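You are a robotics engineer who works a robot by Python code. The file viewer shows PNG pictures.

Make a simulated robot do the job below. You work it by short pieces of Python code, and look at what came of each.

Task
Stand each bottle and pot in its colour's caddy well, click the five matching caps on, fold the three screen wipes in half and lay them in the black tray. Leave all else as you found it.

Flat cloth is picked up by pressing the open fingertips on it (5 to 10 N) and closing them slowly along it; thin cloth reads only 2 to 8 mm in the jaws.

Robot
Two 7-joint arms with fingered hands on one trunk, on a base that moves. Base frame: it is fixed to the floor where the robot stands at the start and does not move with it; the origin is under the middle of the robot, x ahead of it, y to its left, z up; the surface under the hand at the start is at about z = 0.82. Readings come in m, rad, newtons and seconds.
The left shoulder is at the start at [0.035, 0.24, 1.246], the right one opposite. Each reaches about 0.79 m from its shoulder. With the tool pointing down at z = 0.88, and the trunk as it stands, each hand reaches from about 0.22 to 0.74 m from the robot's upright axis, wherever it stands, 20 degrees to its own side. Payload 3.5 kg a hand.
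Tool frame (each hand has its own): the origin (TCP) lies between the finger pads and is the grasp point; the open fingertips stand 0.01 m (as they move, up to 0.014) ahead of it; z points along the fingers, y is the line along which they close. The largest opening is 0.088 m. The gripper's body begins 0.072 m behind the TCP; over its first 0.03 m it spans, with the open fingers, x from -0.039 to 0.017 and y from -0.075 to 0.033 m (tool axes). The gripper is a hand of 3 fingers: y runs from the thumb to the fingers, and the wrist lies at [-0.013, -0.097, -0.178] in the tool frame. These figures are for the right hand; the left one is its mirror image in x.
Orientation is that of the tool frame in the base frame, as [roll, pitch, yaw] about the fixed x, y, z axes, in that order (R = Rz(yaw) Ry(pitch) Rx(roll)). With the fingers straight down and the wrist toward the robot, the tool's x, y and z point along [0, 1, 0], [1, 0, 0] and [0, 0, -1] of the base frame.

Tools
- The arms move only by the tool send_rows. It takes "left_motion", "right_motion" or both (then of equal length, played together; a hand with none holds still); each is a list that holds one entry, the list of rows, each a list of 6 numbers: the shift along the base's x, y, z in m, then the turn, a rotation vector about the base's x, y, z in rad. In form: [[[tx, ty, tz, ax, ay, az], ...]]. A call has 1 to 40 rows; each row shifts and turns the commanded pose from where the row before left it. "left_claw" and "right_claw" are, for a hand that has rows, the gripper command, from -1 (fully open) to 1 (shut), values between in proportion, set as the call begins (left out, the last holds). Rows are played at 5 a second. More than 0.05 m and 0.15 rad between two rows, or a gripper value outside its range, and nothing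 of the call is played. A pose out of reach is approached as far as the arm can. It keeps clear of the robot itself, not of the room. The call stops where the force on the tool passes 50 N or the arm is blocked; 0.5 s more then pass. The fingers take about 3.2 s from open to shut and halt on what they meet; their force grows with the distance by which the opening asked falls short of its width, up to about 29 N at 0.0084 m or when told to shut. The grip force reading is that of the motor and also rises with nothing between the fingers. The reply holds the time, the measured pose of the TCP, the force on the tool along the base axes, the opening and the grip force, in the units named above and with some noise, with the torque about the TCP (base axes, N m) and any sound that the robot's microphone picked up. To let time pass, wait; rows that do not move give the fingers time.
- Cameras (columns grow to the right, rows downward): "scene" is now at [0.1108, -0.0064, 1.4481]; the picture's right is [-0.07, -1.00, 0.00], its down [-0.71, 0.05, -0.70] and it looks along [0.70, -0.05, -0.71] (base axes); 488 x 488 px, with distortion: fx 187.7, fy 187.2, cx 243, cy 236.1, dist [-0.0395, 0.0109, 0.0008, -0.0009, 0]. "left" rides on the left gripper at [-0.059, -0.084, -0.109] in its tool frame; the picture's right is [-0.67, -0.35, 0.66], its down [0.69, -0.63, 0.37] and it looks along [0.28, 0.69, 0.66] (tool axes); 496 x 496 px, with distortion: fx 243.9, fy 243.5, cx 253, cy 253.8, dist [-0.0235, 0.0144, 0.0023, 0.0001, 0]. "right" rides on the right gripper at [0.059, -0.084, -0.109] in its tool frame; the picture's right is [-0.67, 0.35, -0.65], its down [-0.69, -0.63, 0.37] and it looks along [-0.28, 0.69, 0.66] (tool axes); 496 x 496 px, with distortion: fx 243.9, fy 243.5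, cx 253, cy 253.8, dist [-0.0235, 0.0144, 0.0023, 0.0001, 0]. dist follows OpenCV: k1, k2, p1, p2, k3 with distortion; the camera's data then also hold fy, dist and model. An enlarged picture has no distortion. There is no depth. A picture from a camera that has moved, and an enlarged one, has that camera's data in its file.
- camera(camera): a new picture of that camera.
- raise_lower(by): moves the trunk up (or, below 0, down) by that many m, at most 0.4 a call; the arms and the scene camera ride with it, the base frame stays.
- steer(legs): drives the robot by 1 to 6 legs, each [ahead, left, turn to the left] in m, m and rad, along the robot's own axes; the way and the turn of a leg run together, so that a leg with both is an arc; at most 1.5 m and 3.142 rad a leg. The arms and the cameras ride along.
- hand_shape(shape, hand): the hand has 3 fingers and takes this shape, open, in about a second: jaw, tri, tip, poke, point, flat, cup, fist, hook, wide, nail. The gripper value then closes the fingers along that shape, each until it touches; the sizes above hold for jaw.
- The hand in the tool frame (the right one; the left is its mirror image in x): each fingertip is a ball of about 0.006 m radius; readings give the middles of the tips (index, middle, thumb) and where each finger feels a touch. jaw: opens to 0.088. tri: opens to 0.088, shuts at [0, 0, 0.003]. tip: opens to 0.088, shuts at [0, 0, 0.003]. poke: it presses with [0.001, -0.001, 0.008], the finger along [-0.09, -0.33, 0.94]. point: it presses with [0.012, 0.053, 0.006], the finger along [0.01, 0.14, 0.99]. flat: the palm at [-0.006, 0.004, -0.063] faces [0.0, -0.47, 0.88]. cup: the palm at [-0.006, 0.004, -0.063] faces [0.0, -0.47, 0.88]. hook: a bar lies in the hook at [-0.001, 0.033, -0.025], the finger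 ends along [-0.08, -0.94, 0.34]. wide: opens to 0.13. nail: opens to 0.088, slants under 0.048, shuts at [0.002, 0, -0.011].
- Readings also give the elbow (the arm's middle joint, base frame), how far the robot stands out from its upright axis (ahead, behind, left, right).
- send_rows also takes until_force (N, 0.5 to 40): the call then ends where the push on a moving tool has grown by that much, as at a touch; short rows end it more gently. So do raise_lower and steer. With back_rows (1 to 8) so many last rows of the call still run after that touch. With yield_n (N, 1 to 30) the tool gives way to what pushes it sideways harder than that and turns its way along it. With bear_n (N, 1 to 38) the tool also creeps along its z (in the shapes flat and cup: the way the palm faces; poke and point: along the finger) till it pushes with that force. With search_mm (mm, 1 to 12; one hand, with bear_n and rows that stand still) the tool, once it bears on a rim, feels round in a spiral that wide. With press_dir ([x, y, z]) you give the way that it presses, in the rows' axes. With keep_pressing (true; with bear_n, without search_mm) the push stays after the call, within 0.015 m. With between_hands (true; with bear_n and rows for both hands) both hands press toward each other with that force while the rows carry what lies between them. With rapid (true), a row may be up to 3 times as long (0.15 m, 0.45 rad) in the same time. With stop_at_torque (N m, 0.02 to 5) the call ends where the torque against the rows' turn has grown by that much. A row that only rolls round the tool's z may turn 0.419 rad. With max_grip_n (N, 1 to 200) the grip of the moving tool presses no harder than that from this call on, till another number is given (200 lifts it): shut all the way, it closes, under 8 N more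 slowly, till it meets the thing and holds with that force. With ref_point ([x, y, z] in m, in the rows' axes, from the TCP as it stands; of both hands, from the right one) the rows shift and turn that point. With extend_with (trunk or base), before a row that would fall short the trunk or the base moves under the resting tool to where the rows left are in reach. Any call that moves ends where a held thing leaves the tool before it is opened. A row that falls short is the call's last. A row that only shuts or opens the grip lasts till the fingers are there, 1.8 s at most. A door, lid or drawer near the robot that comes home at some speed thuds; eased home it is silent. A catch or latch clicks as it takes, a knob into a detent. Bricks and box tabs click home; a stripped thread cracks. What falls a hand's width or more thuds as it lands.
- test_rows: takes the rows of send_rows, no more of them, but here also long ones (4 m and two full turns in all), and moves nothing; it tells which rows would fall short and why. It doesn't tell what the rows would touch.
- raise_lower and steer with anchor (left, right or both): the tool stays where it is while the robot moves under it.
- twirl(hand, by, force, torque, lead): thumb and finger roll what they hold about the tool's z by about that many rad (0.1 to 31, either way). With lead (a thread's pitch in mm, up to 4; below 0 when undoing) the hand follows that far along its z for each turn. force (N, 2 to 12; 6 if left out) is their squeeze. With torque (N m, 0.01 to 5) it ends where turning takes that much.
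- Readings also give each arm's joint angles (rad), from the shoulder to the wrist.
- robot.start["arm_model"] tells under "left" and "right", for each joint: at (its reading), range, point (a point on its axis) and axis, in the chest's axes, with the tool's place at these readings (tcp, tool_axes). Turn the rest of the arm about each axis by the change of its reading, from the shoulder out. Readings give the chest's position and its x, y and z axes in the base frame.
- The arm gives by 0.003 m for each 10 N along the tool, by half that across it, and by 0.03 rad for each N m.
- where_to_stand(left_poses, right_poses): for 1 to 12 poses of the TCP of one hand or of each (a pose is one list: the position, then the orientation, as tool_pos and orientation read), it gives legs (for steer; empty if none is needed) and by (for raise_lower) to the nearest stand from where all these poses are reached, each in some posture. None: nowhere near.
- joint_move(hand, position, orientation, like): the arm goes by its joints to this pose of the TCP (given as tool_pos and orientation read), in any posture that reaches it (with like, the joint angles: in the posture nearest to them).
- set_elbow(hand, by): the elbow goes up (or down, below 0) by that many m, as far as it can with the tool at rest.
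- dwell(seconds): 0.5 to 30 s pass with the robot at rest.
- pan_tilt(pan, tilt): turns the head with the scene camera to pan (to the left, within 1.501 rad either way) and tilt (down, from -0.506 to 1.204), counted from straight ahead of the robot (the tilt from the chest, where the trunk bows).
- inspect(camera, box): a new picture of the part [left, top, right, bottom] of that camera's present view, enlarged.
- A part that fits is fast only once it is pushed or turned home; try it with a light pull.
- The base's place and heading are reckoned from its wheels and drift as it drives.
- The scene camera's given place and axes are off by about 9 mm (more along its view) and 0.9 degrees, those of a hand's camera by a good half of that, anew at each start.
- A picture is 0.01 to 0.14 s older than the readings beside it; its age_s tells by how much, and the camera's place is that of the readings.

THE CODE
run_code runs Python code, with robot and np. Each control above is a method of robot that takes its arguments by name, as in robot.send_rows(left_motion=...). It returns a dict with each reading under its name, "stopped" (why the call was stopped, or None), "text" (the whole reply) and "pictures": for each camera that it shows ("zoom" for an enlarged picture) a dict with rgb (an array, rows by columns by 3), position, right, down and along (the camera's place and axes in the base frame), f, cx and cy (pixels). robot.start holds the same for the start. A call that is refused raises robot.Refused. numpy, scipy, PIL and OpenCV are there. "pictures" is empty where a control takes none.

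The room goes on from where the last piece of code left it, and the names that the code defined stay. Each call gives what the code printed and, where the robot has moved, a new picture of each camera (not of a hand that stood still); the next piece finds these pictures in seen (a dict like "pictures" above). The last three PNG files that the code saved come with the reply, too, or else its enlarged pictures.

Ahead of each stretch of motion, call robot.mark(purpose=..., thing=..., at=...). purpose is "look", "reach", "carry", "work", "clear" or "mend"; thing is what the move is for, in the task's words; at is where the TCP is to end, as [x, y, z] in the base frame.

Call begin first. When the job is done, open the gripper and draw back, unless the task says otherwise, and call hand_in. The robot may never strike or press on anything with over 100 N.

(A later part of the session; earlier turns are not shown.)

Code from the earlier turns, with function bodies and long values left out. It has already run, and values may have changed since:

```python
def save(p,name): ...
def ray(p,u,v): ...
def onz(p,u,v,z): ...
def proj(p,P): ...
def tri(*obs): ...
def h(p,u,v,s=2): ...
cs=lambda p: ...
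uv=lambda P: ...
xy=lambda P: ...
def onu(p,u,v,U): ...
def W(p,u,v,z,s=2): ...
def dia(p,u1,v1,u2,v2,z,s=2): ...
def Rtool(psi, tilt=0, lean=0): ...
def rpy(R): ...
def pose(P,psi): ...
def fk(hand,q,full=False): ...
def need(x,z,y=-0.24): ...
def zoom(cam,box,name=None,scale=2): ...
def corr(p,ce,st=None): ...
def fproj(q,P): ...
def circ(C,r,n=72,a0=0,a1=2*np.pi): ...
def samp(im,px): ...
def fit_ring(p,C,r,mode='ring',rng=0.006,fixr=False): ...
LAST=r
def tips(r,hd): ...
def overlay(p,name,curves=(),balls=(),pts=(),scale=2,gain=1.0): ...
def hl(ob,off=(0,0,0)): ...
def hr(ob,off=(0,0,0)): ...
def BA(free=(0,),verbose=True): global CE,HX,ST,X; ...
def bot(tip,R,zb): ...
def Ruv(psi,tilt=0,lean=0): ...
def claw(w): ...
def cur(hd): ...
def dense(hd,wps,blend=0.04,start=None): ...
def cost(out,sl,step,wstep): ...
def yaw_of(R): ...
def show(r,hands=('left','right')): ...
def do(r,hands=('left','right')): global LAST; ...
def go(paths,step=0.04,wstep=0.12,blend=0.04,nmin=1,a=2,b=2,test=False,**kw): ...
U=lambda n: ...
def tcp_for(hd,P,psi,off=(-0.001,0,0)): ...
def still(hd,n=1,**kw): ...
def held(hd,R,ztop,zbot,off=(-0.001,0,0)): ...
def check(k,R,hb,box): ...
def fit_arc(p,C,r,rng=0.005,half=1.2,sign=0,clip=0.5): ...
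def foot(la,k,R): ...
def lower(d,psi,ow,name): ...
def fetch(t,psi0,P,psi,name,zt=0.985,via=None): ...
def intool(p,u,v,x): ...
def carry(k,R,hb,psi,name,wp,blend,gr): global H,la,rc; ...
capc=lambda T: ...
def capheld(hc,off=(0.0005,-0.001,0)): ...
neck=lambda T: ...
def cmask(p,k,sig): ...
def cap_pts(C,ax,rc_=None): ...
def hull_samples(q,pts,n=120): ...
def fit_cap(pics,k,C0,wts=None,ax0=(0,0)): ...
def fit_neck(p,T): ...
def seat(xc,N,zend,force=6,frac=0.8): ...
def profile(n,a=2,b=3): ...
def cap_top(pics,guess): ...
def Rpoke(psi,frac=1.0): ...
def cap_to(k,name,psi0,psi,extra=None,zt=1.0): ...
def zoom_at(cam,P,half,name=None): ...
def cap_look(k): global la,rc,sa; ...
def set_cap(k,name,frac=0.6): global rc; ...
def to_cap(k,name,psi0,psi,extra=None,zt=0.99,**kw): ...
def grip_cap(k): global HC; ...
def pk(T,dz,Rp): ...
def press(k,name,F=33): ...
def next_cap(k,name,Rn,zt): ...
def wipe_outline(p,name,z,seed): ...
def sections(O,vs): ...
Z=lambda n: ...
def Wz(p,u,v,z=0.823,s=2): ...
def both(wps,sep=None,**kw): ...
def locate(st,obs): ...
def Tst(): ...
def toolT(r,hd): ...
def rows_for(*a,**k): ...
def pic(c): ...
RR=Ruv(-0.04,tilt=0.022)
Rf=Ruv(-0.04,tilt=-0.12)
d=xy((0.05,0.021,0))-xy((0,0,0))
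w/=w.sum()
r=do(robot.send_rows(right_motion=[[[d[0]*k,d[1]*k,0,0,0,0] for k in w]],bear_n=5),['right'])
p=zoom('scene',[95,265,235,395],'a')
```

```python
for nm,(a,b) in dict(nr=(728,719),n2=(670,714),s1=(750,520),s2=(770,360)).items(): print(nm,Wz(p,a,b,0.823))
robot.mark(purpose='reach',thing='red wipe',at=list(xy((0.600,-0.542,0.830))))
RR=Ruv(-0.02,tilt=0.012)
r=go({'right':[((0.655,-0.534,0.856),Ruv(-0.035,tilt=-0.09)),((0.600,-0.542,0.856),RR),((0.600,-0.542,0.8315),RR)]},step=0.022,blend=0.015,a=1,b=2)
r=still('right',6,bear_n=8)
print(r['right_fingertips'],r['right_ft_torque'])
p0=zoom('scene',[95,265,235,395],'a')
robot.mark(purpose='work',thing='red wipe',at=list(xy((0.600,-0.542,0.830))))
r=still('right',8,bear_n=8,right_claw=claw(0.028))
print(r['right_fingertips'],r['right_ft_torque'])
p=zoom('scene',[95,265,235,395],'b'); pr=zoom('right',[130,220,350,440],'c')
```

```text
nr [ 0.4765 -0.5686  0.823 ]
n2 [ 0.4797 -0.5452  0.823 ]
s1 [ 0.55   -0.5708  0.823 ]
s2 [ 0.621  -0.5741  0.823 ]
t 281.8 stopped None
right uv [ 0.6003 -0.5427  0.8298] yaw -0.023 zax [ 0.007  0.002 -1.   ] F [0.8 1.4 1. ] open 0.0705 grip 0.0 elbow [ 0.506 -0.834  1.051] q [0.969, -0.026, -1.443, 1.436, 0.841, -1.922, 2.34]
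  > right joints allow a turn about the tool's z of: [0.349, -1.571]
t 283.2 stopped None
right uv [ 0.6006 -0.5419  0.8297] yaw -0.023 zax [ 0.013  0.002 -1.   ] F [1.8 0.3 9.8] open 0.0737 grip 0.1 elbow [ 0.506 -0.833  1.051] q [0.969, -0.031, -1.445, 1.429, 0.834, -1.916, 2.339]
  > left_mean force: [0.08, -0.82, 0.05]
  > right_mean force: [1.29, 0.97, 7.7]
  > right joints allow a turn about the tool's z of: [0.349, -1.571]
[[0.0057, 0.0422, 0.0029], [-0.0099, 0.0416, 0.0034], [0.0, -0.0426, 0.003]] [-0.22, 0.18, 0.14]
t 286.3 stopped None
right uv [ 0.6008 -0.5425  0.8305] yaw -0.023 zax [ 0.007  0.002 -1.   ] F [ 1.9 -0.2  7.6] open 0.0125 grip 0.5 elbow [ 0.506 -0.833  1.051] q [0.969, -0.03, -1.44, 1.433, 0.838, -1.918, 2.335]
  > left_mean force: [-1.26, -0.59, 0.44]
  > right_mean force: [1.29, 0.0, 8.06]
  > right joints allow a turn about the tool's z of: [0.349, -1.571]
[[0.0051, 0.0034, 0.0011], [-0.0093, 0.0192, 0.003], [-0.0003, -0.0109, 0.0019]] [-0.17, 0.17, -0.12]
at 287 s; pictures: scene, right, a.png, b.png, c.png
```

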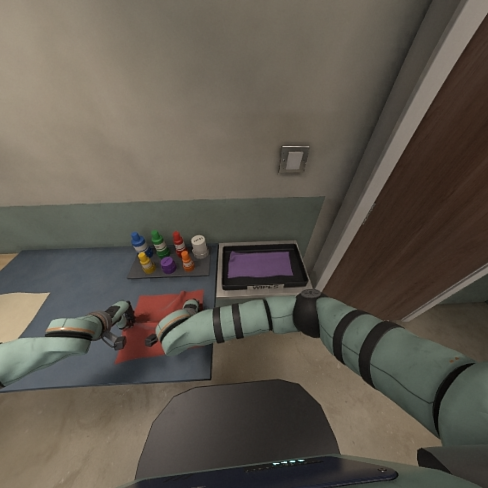

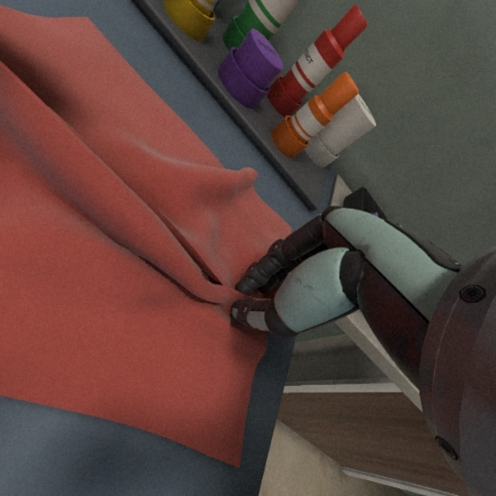

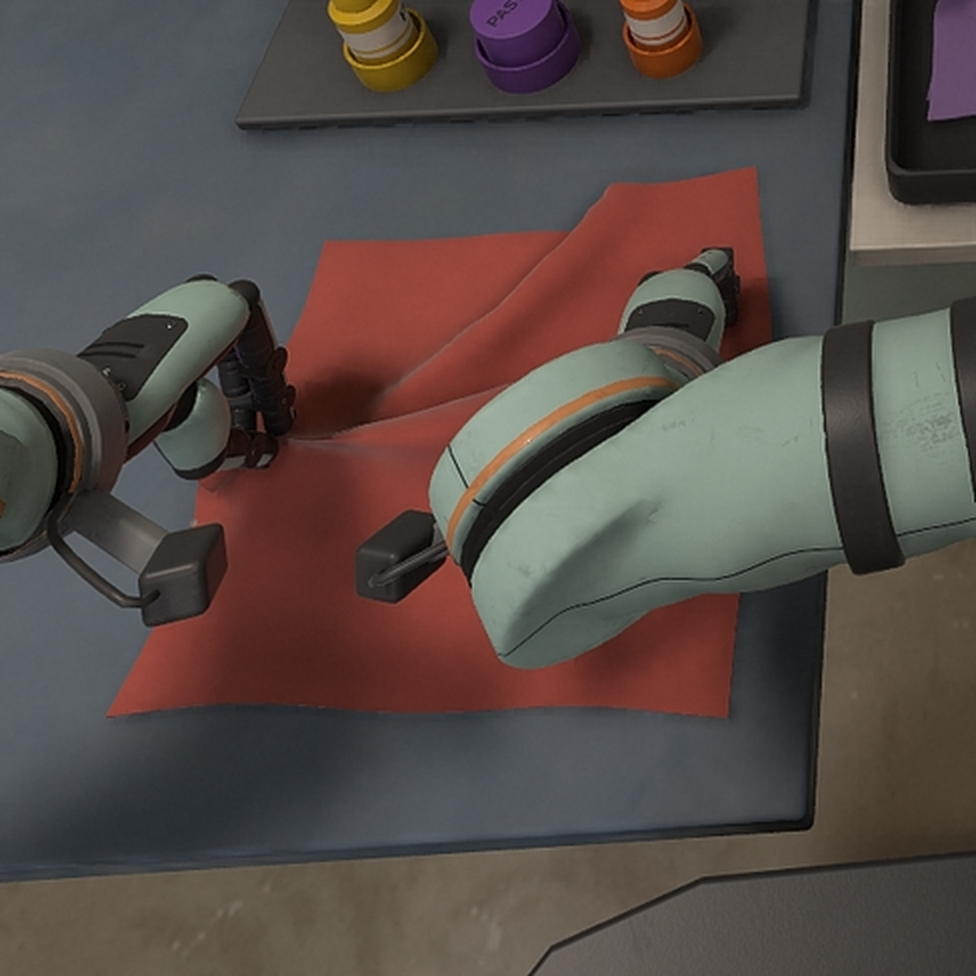

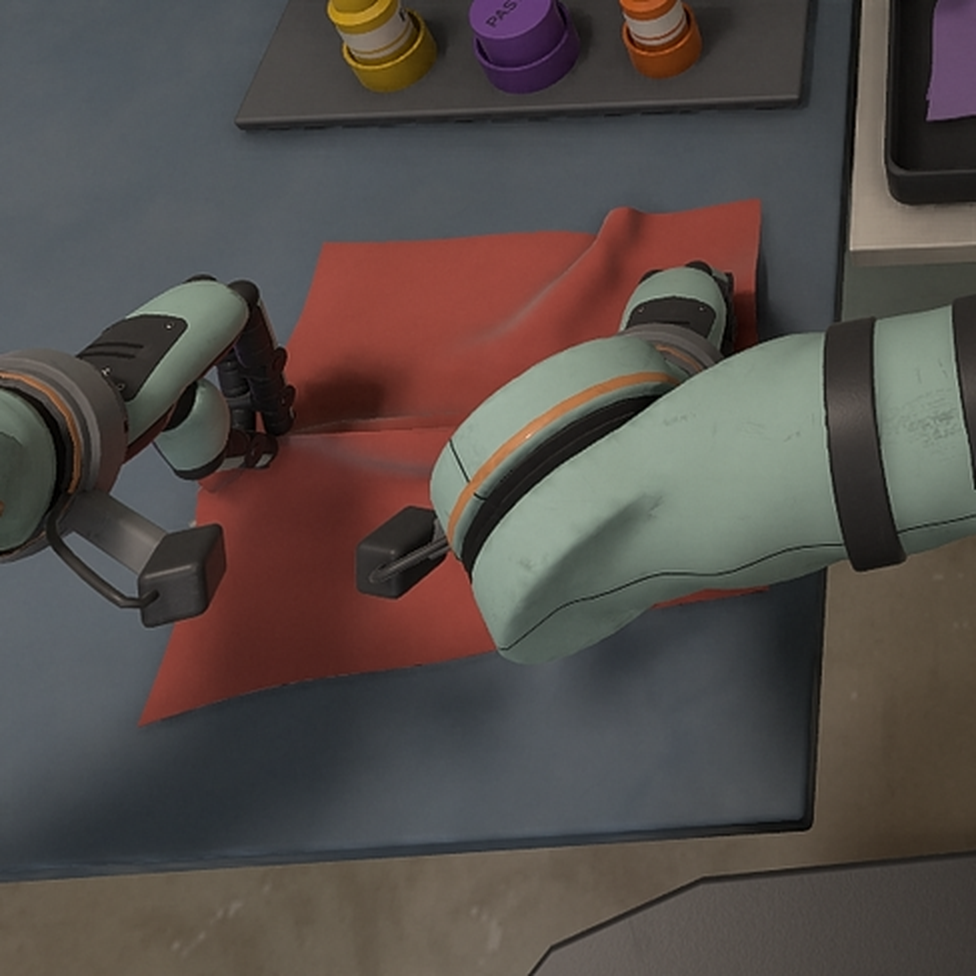

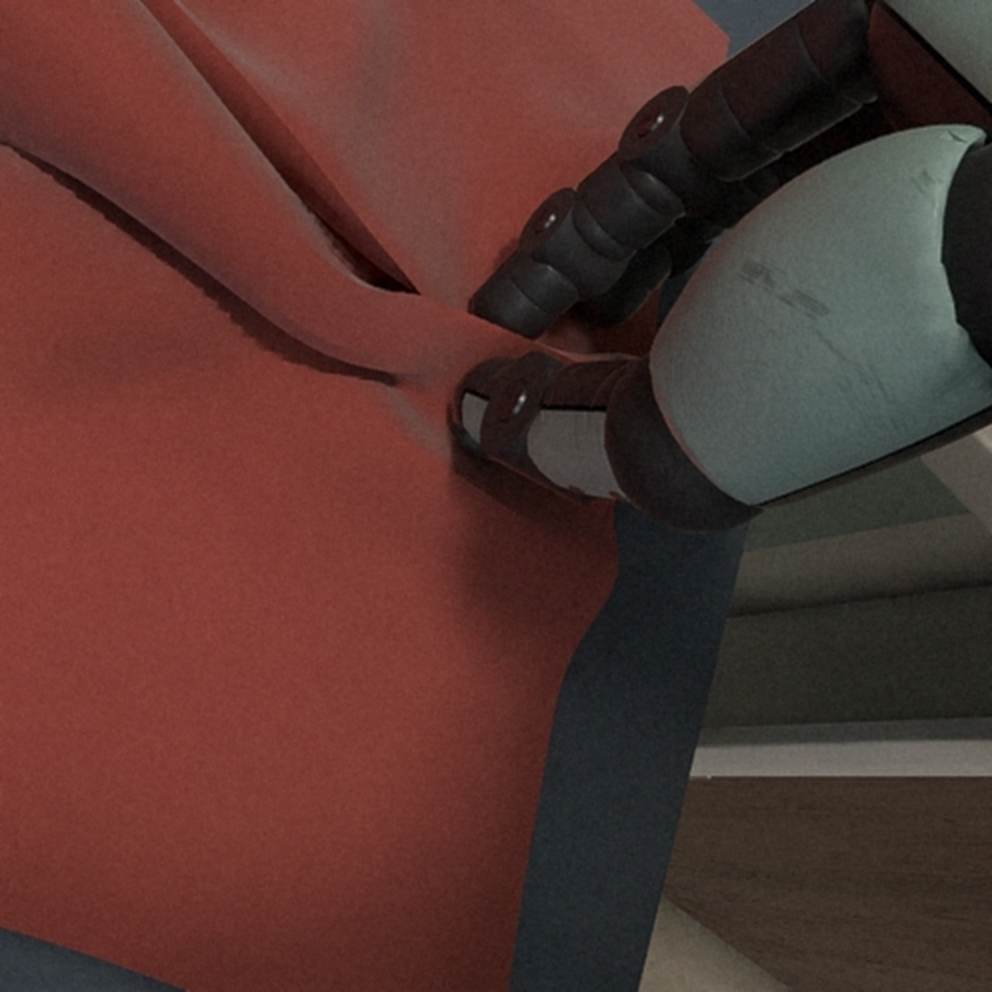

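```python
for nm,(a,b) in dict(nr=(767,590),n2=(690,600),fr=(761,200),f2=(700,207),nl=(139,726),fl=(323,243)).items(): print(nm,Wz(p,a,b,0.823))
print('before fr',Wz(p0,756,167,0.823),Wz(p0,700,176,0.823))
q=pic('right'); print('hand cam nr',uv(onz(cs(q),240,466,0.8235)))
print([np.round(uv(t),4) for t in tips(LAST,'right')])
zoom('right',[190,250,290,350],'c');
```

```text
nr [ 0.5217 -0.581   0.823 ]
n2 [ 0.5201 -0.5487  0.823 ]
fr [ 0.7069 -0.5632  0.823 ]
f2 [ 0.705  -0.5315  0.823 ]
nl [ 0.4899 -0.335   0.823 ]
fl [ 0.6972 -0.3402  0.823 ]
before fr [ 0.7269 -0.5587  0.823 ] [ 0.7234 -0.5291  0.823 ]
hand cam nr [ 0.5223 -0.5809  0.8235]
[array([ 0.6043, -0.5375,  0.8294]), array([ 0.6198, -0.5522,  0.8276]), array([ 0.5899, -0.5425,  0.8285])]
at 287 s; pictures: c.png
```

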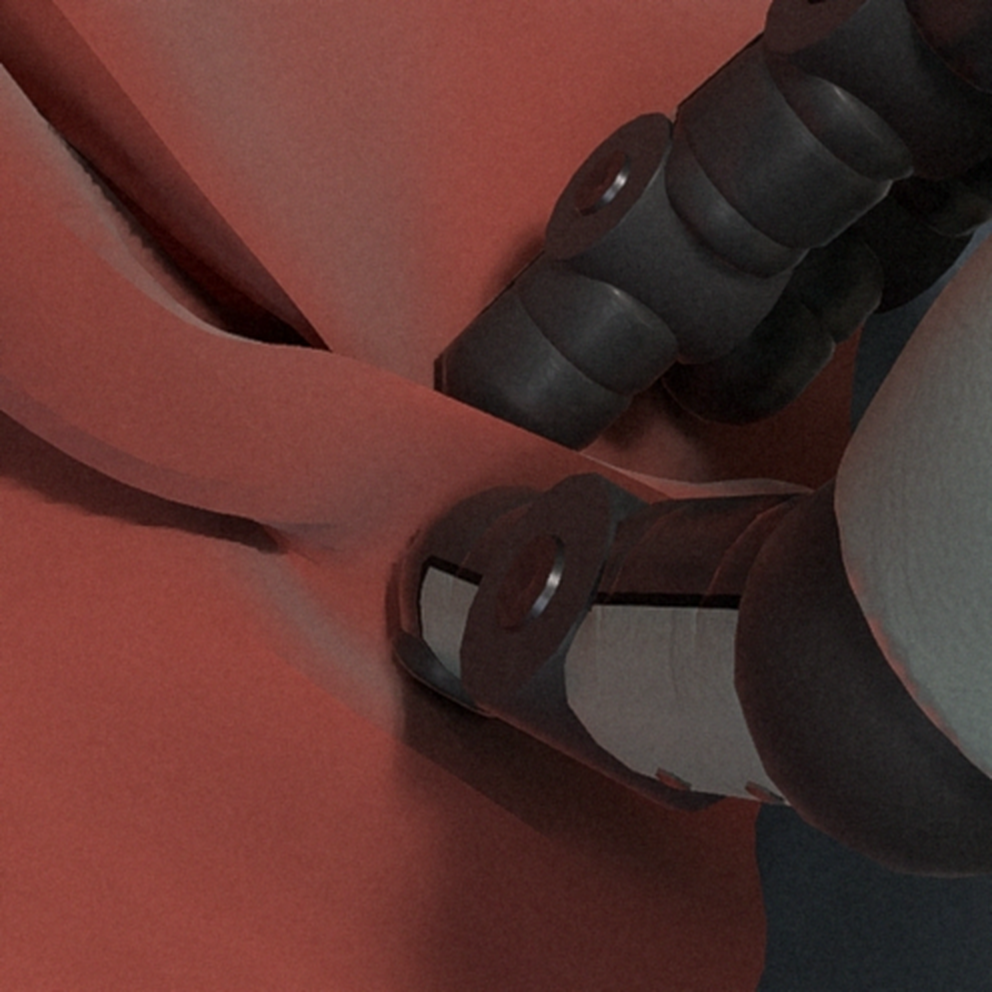

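```python
r=do(robot.send_rows(right_motion=[[[0,0,0.006,0,0,0]]]),['right'])
r=go({'right':[((0.600,-0.542,0.850),Ruv(-0.02,tilt=0.0))]},nmin=6,right_claw=claw(0.044))
p=zoom('scene',[95,265,235,395],'b'); pr=zoom('right',[130,220,350,440],'c')
```

```text
t 287.4 stopped None
right uv [ 0.601  -0.5421  0.8338] yaw -0.023 zax [ 0.006  0.002 -1.   ] F [ 0.7 -0.4  0. ] open 0.0118 grip 0.6 elbow [ 0.506 -0.834  1.051] q [0.967, -0.026, -1.431, 1.445, 0.846, -1.936, 2.337]
  > right joints allow a turn about the tool's z of: [0.349, -1.571]
t 288.9 stopped None
right uv [ 0.5998 -0.5422  0.8505] yaw -0.023 zax [ 0.007  0.002 -1.   ] F [ 0.1 -0.9 -0.3] open 0.0433 grip 0.2 elbow [ 0.508 -0.835  1.052] q [0.967, -0.021, -1.393, 1.492, 0.878, -2.005, 2.346]
  > right joints allow a turn about the tool's z of: [0.349, -1.396]
at 289 s; pictures: scene, right, b.png, c.png
```

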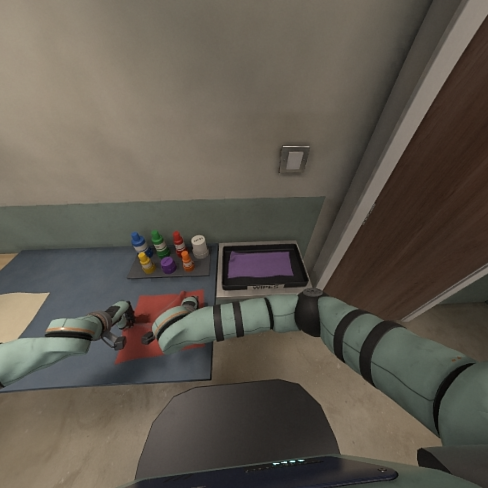

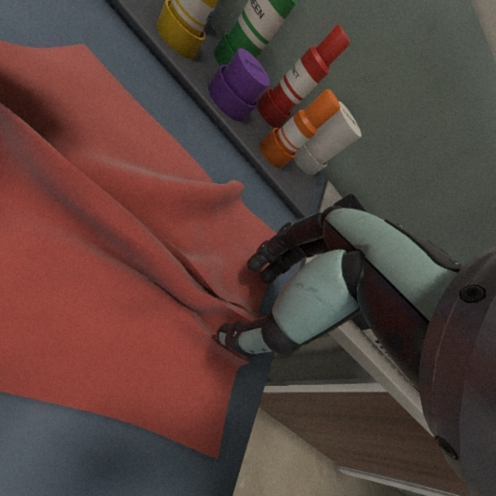

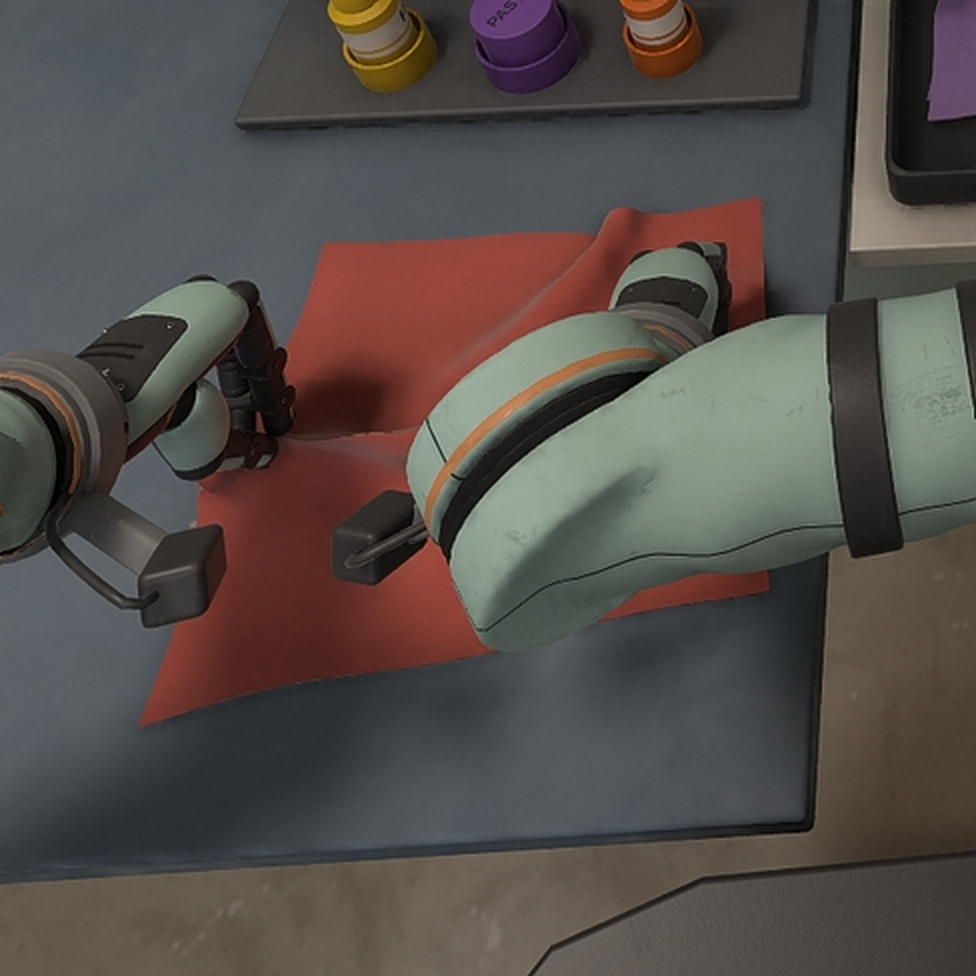

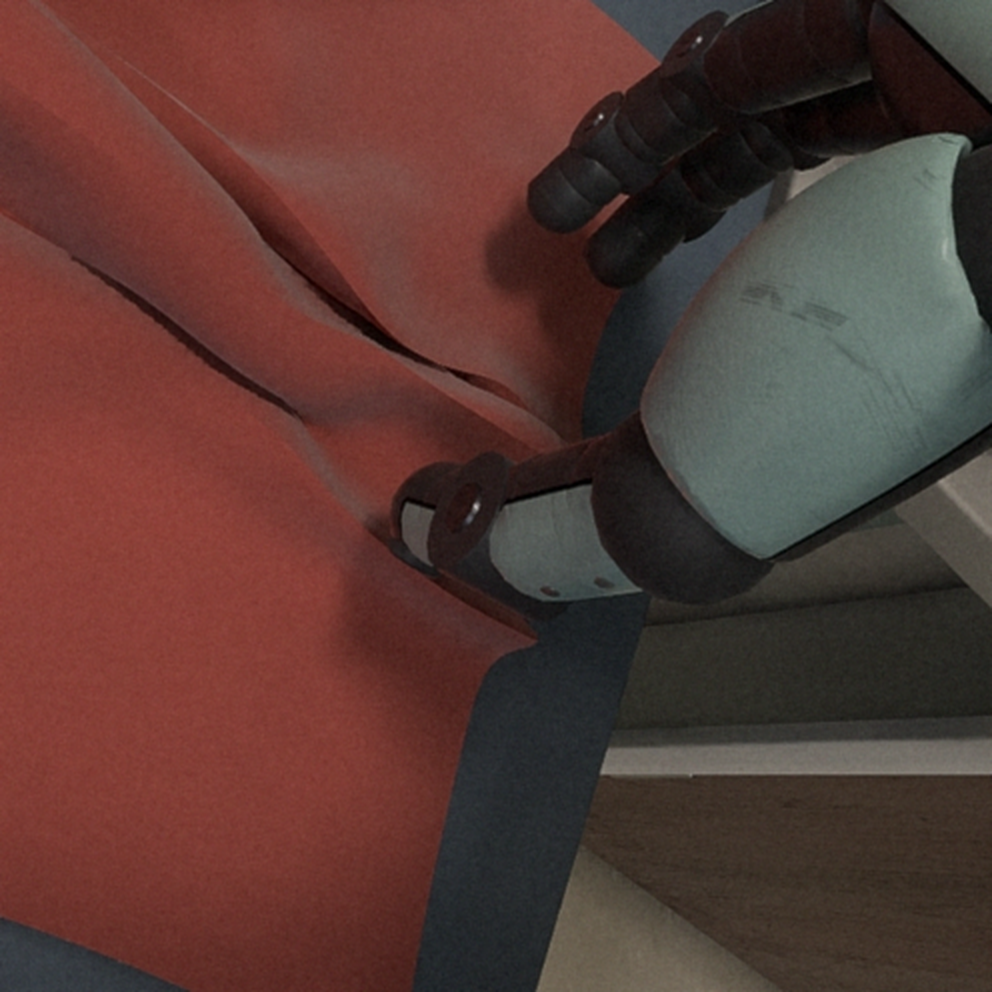

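```python
for nm,(a,b) in dict(near=(537,640),near2=(380,530),mid=(480,395),mid2=(560,440),far=(500,385),far2=(400,340)).items(): print(nm,[np.round(Wz(pr,a,b,z)[:2],3).tolist() for z in (0.826,0.833,0.84)])
robot.mark(purpose='work',thing='red wipe',at=list(xy((0.601,-0.543,0.830))))
RR=Ruv(-0.02,tilt=0.012)
r=go({'right':[((0.601,-0.543,0.843),RR),((0.601,-0.543,0.832),RR)]},nmin=5,blend=0.003,a=1,b=2,right_claw=claw(0.032))
r=still('right',5,bear_n=7)
print(r['right_fingertips'],r['right_ft_torque'])
pr=zoom('right',[160,230,320,390],'c')
```

```text
near [[0.576, -0.578], [0.573, -0.573], [0.569, -0.568]]
near2 [[0.575, -0.545], [0.571, -0.542], [0.568, -0.538]]
mid [[0.603, -0.551], [0.599, -0.547], [0.594, -0.543]]
mid2 [[0.607, -0.569], [0.602, -0.564], [0.597, -0.56]]
far [[0.608, -0.553], [0.603, -0.55], [0.598, -0.546]]
far2 [[0.602, -0.534], [0.597, -0.531], [0.592, -0.528]]
t 290.4 stopped None
right uv [ 0.6005 -0.5429  0.8317] yaw -0.015 zax [ 0.006 -0.    -1.   ] F [1.3 0.1 0.5] open 0.0314 grip 0.1 elbow [ 0.505 -0.834  1.049] q [0.958, -0.024, -1.429, 1.445, 0.833, -1.923, 2.32]
  > right joints allow a turn about the tool's z of: [0.349, -1.571]
t 291.9 stopped None
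right uv [ 0.6009 -0.5423  0.8302] yaw -0.015 zax [ 0.006  0.002 -1.   ] F [1.9 1.6 6.4] open 0.0325 grip 0.0 elbow [ 0.505 -0.834  1.049] q [0.958, -0.026, -1.431, 1.436, 0.827, -1.913, 2.314]
  > left_mean force: [-1.74, 0.04, 0.45]
  > right_mean force: [1.45, 1.17, 5.3]
  > right joints allow a turn about the tool's z of: [0.349, -1.571]
[[0.0048, 0.022, 0.003], [-0.0088, 0.0224, 0.0028], [0.0002, -0.0217, 0.0027]] [-0.02, 0.12, 0.0]
at 292 s; pictures: scene, right, c.png
```

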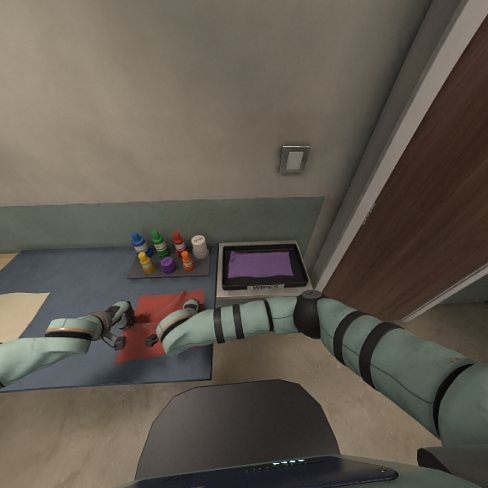

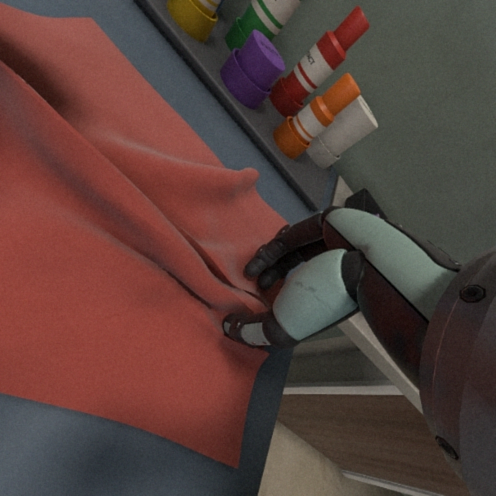

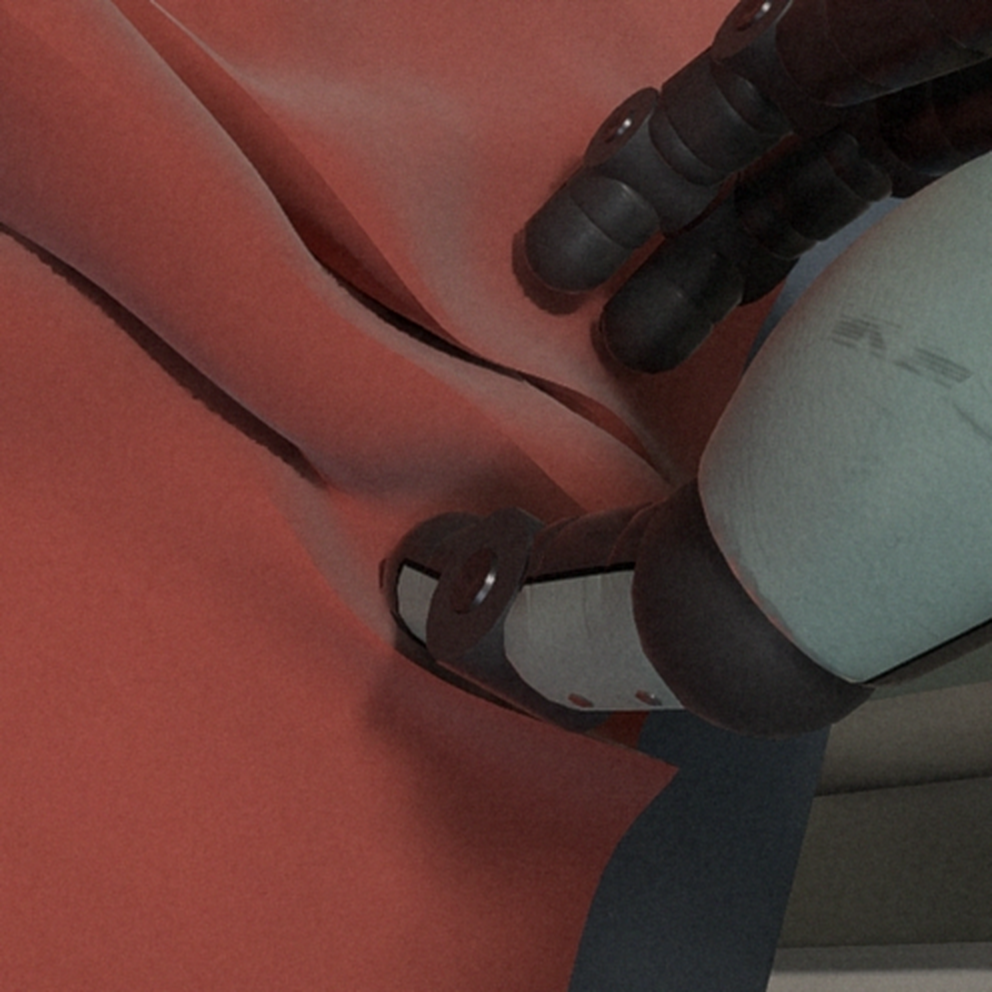

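```python
r=still('right',8,bear_n=8,right_claw=1,max_grip_n=200)
print(r['right_fingertips'])
pr=zoom('right',[160,230,320,390],'b')
r=go({'right':[((0.599,-0.545,0.860),RR)]},step=0.012,a=2,b=1)
print(r['right_fingertips'])
p=zoom('scene',[95,265,235,395],'a'); pr=zoom('right',[130,220,350,440],'c')
```

```text
t 295.4 stopped None
right uv [ 0.6004 -0.5432  0.8296] yaw -0.013 zax [ 0.009 -0.005 -1.   ] F [-0.1  0.   8.5] open 0.0 grip 28.6 elbow [ 0.504 -0.833  1.048] q [0.955, -0.03, -1.433, 1.431, 0.824, -1.92, 2.313]
  > left_mean force: [-1.34, -0.9, -0.18]
  > right_mean force: [-0.69, -1.64, 7.29]
  > right joints allow a turn about the tool's z of: [0.349, -1.571]
[[0.0049, -0.0015, 0.0022], [-0.0101, 0.007, 0.0008], [-0.0029, -0.0068, 0.0005]]
t 296.8 stopped None
right uv [ 0.5986 -0.5446  0.857 ] yaw -0.020 zax [ 0.013  0.002 -1.   ] F [ 0.2 -1.3 -0.6] open 0.0 grip 28.8 elbow [ 0.505 -0.839  1.048] q [0.946, -0.014, -1.37, 1.524, 0.871, -2.042, 2.339]
  > right joints allow a turn about the tool's z of: [0.349, -1.396]
[[0.0053, -0.002, 0.0024], [-0.0105, 0.0059, 0.0015], [-0.0043, -0.0043, -0.0001]]
at 297 s; pictures: scene, right, b.png, a.png, c.png
```

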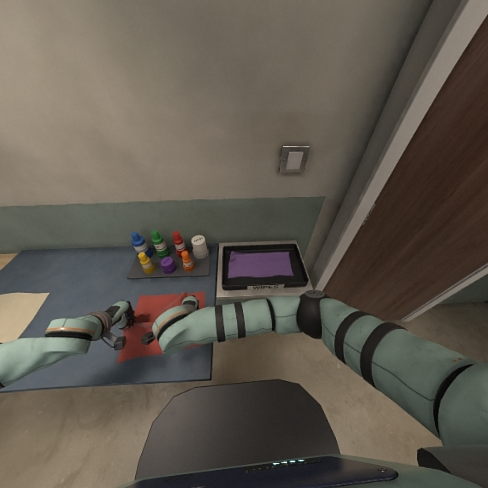

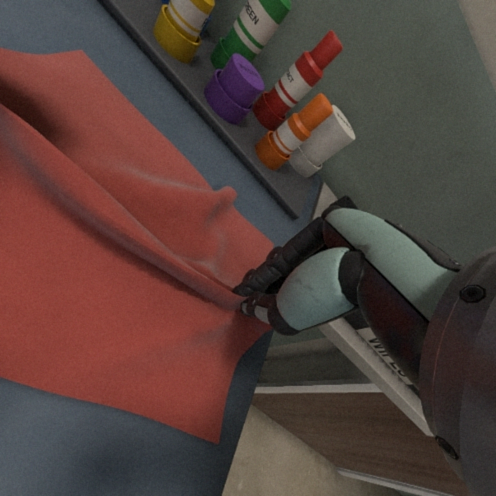

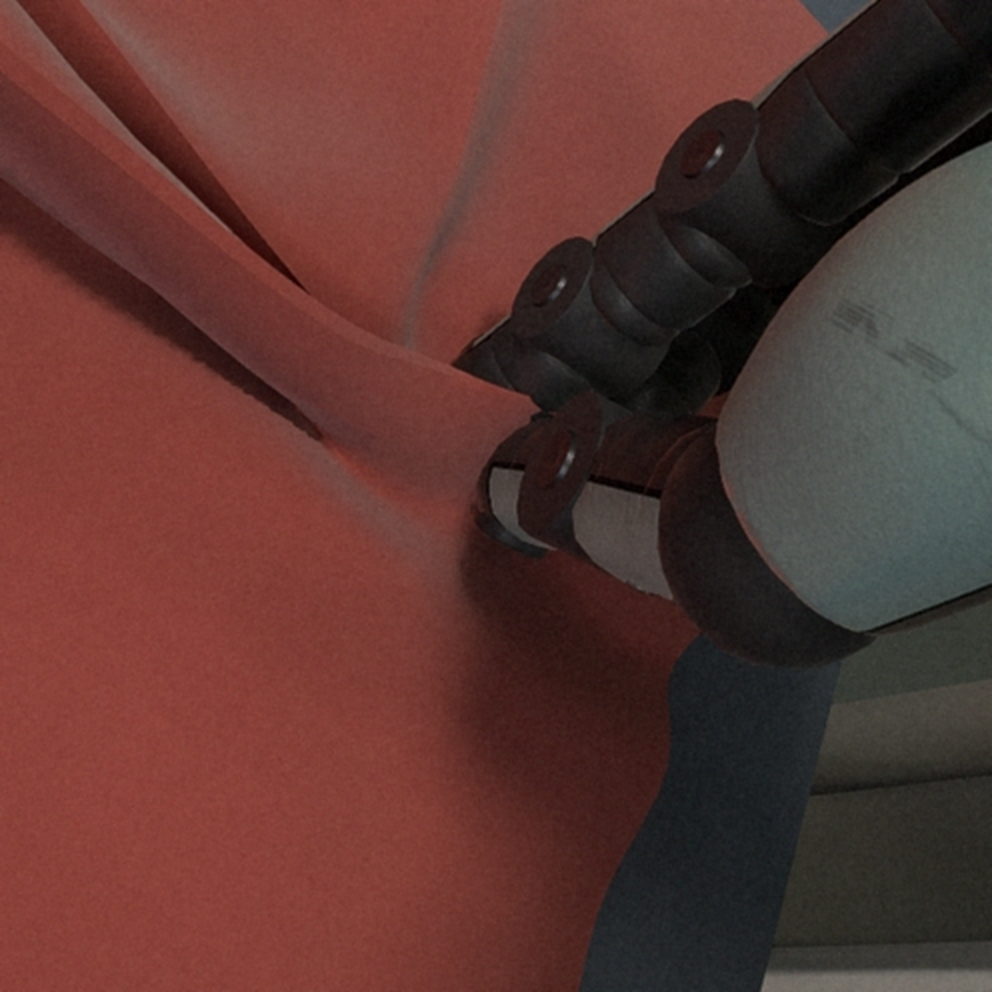

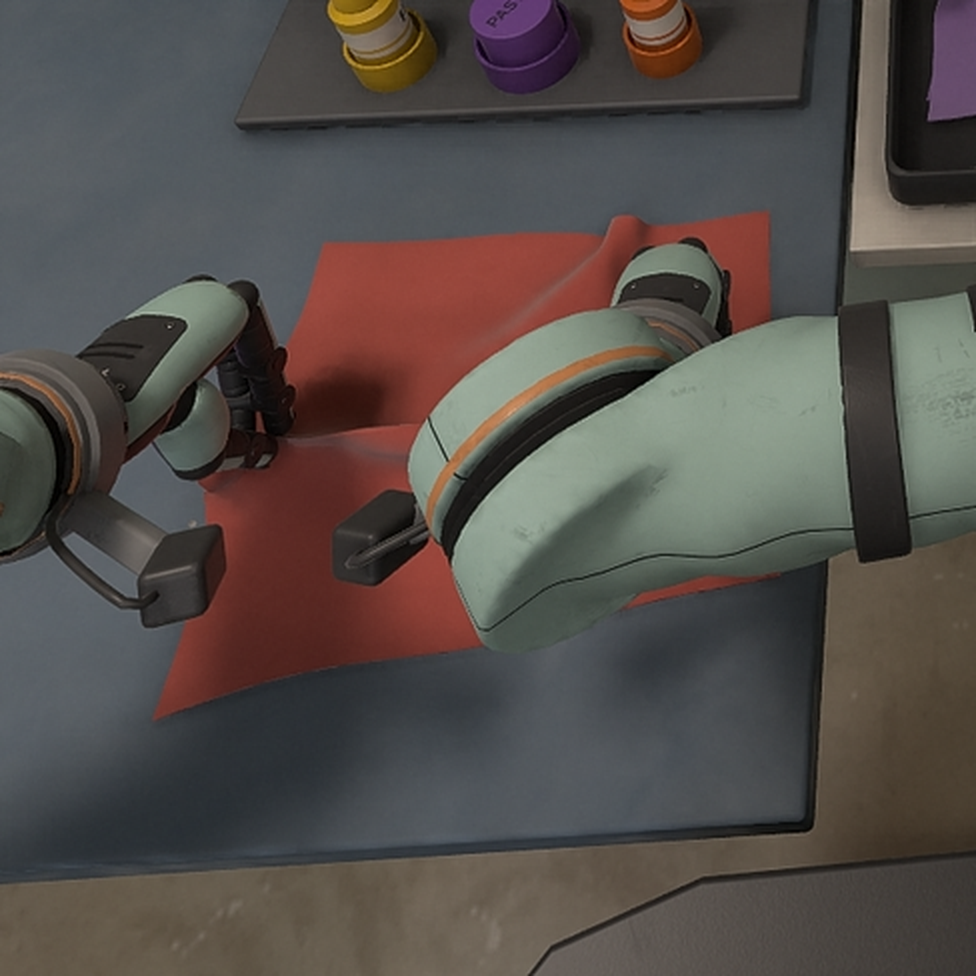

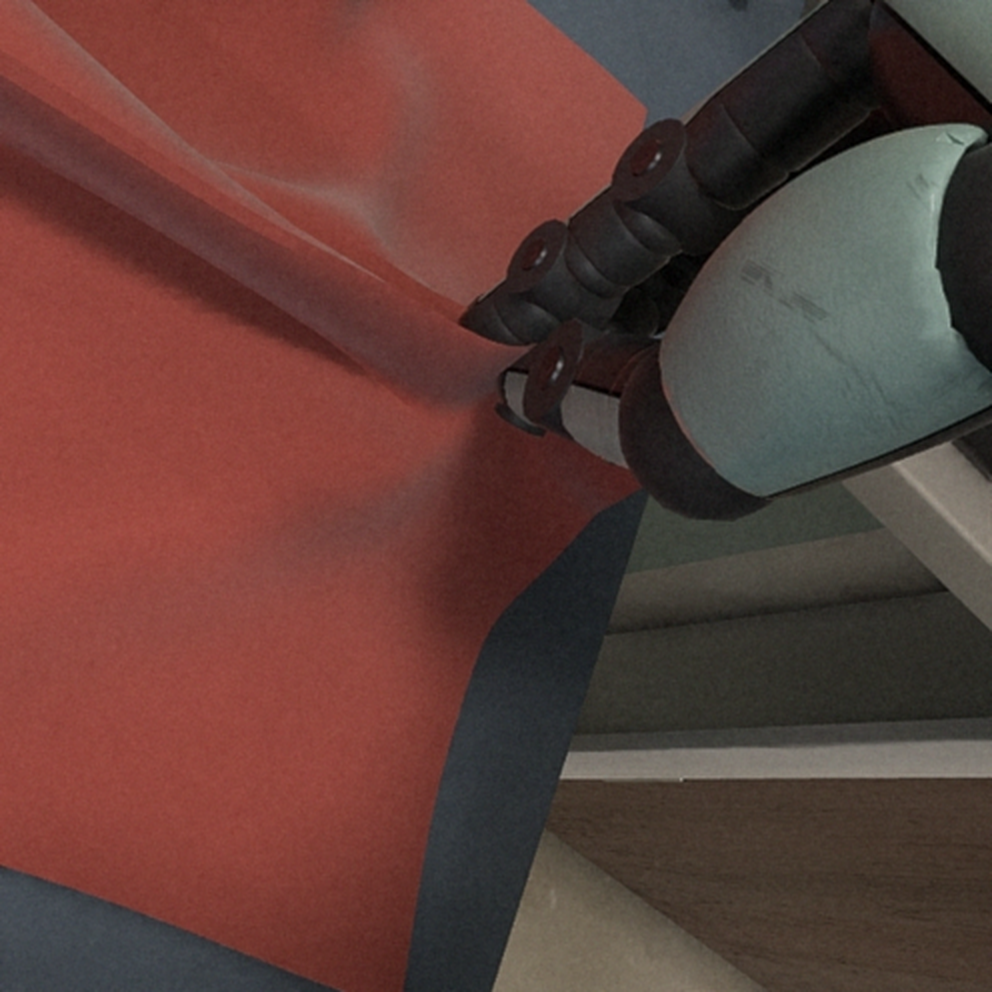

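```python
robot.mark(purpose='work',thing='red wipe',at=list(xy((0.62,-0.45,0.975))))
R0=Ruv(0)
paths={'left':[((0.600,-0.361,0.91),R0),((0.605,-0.365,0.975),R0),((0.625,-0.45,0.98),R0)],
       'right':[((0.594,-0.548,0.90),R0),((0.599,-0.553,0.963),R0),((0.619,-0.638,0.968),R0)]}
r=go(paths,step=0.025,blend=0.025,a=2,b=2)
p=zoom('scene',[130,230,290,390],'a')
```

```text
t 299.4 stopped None
left uv [ 0.6252 -0.45    0.9804] yaw -0.006 zax [ 0.002 -0.003 -1.   ] F [-0.7 -1.8 -0.6] open 0.0 grip 29.0 elbow [ 0.408 -0.17   1.161] q [0.646, 1.222, -0.827, 2.426, 1.11, -1.669, 1.789]
right uv [ 0.6195 -0.6378  0.9678] yaw -0.002 zax [ 0.002 -0.003 -1.   ] F [0.8 2.1 0.1] open 0.0 grip 29.3 elbow [ 0.54  -0.924  1.08 ] q [1.005, 0.295, -1.147, 2.007, 1.302, -2.44, 2.459]
  > left joints allow a turn about the tool's z of: [5.411, -0.698]
  > right joints allow a turn about the tool's z of: [0.175, -5.76]
at 299 s; pictures: scene, right, left, a.png
```

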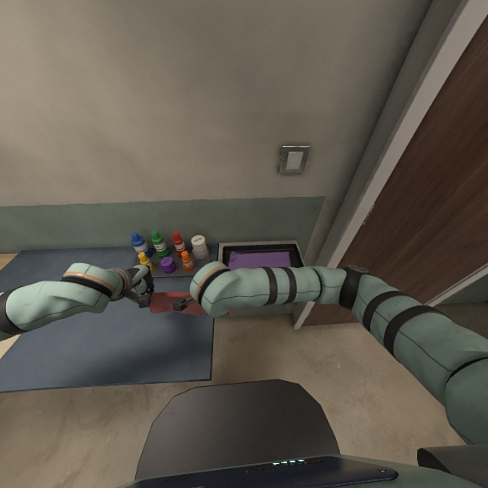

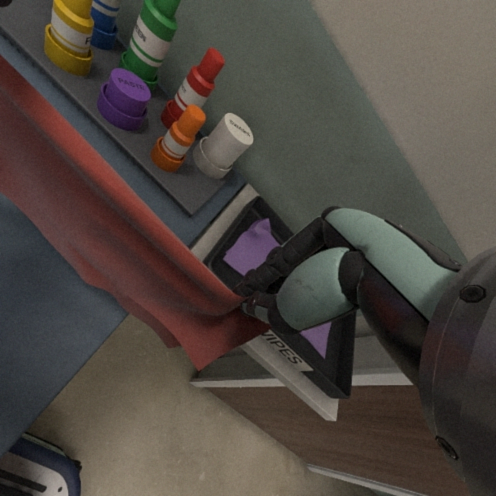

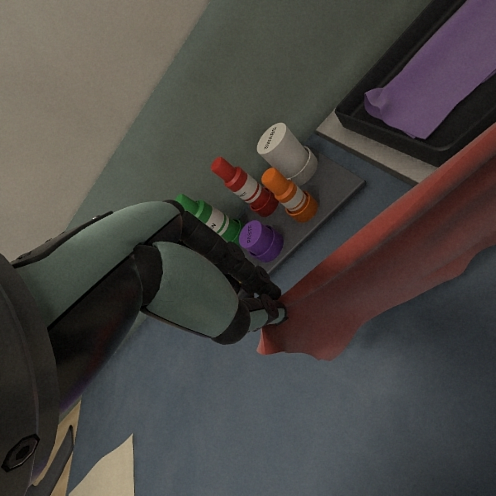

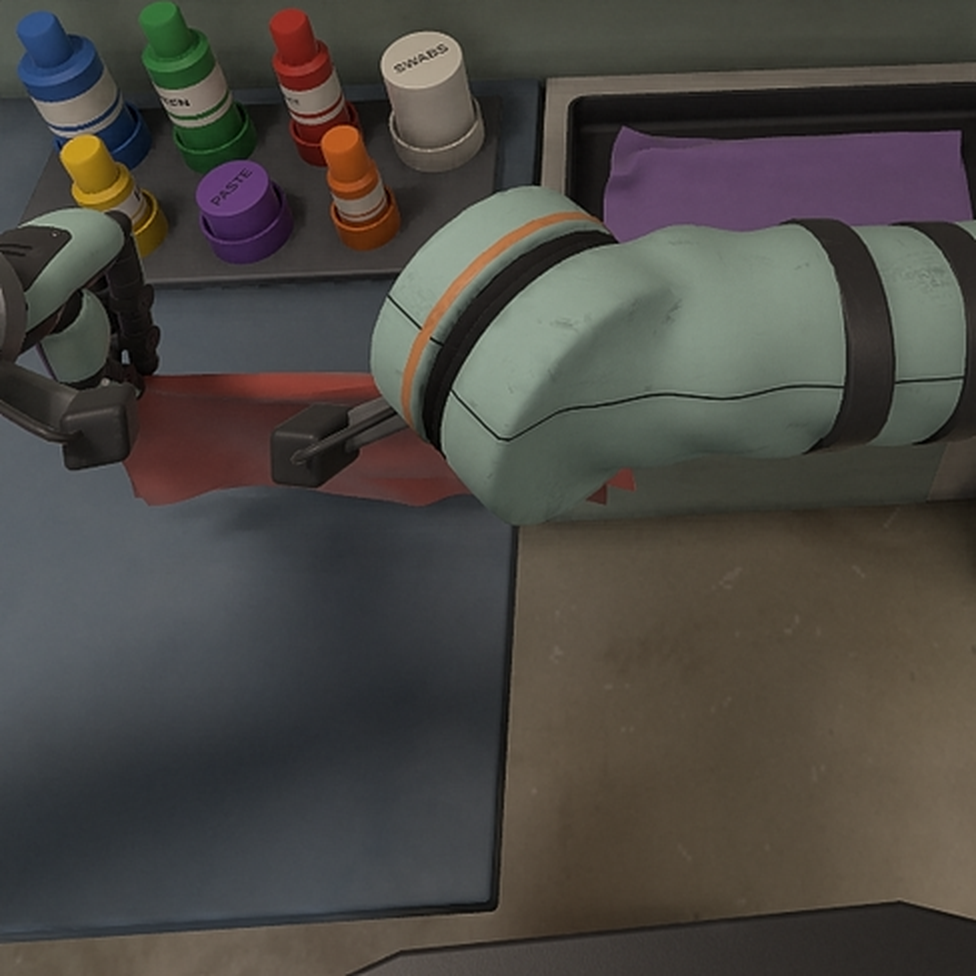

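```python
VT=-0.789; S2=0.188
def two(wps,dl=(0,0,0),dr=(0,0,0),sep=S2,**kw):
    return go({'left':[((w[0]+dl[0],w[1]+sep/2,w[2]+dl[2]),Ruv(0)) for w in wps],'right':[((w[0]+dr[0],w[1]-sep/2,w[2]+dr[2]),Ruv(0)) for w in wps]},**kw)
robot.mark(purpose='carry',thing='red wipe',at=list(xy((0.846,VT+S2/2,0.856))))
r=two([(0.64,-0.70,0.975),(0.665,VT,0.96)],dl=(0.004,0,0.004),dr=(-0.004,0,-0.004),step=0.035,blend=0.03,a=2,b=3)
p=zoom('scene',[200,215,330,345],'a')
```

```text
t 302.7 stopped None
left uv [ 0.669  -0.6949  0.9632] yaw 0.006 zax [-0.002  0.004 -1.   ] F [-0.6 -1.8 -0.7] open 0.0 grip 29.0 elbow [ 0.543 -0.395  1.095] q [1.038, 0.365, -1.115, 1.895, 1.176, -2.173, 2.197]
right uv [ 0.6614 -0.8829  0.9562] yaw -0.001 zax [-0.007  0.002 -1.   ] F [ 0.8  2.1 -0.7] open 0.0 grip 29.5 elbow [ 0.436 -1.146  1.131] q [0.663, 1.084, -0.852, 2.274, 1.063, -1.684, 1.749]
  > left joints allow a turn about the tool's z of: [5.585, -0.349]
  > right joints allow a turn about the tool's z of: [0.698, -5.411]
at 303 s; pictures: scene, right, left, a.png
```

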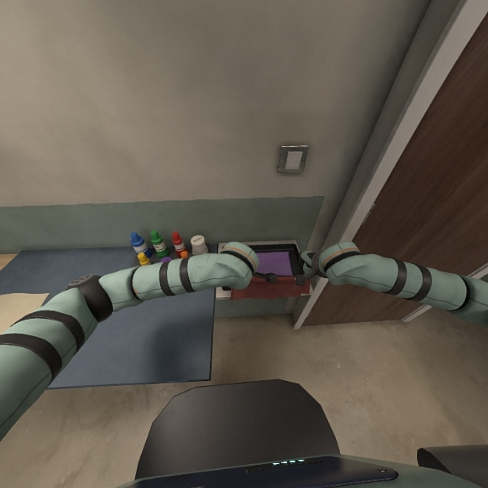

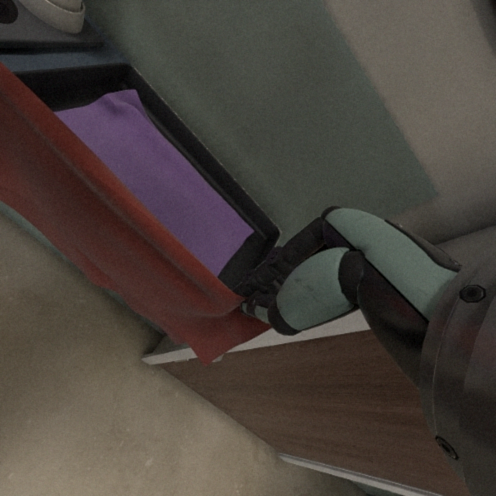

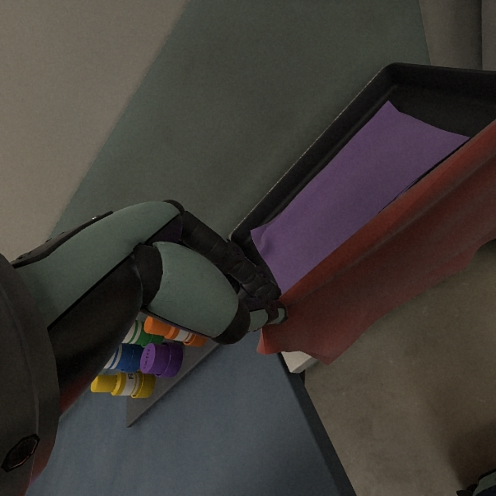

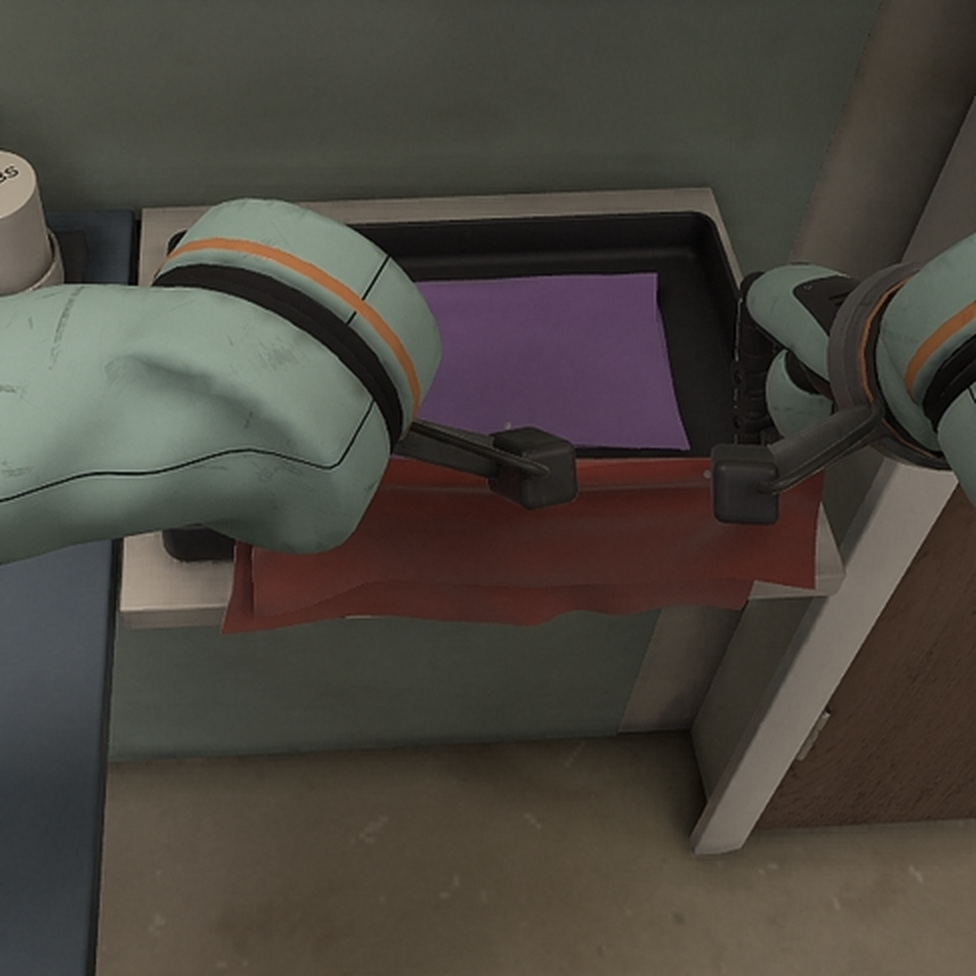

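```python
pl=zoom('left',[230,280,380,430],'b'); pr=zoom('right',[130,260,280,410],'c')
```

```text
at 303 s; pictures: b.png, c.png
```

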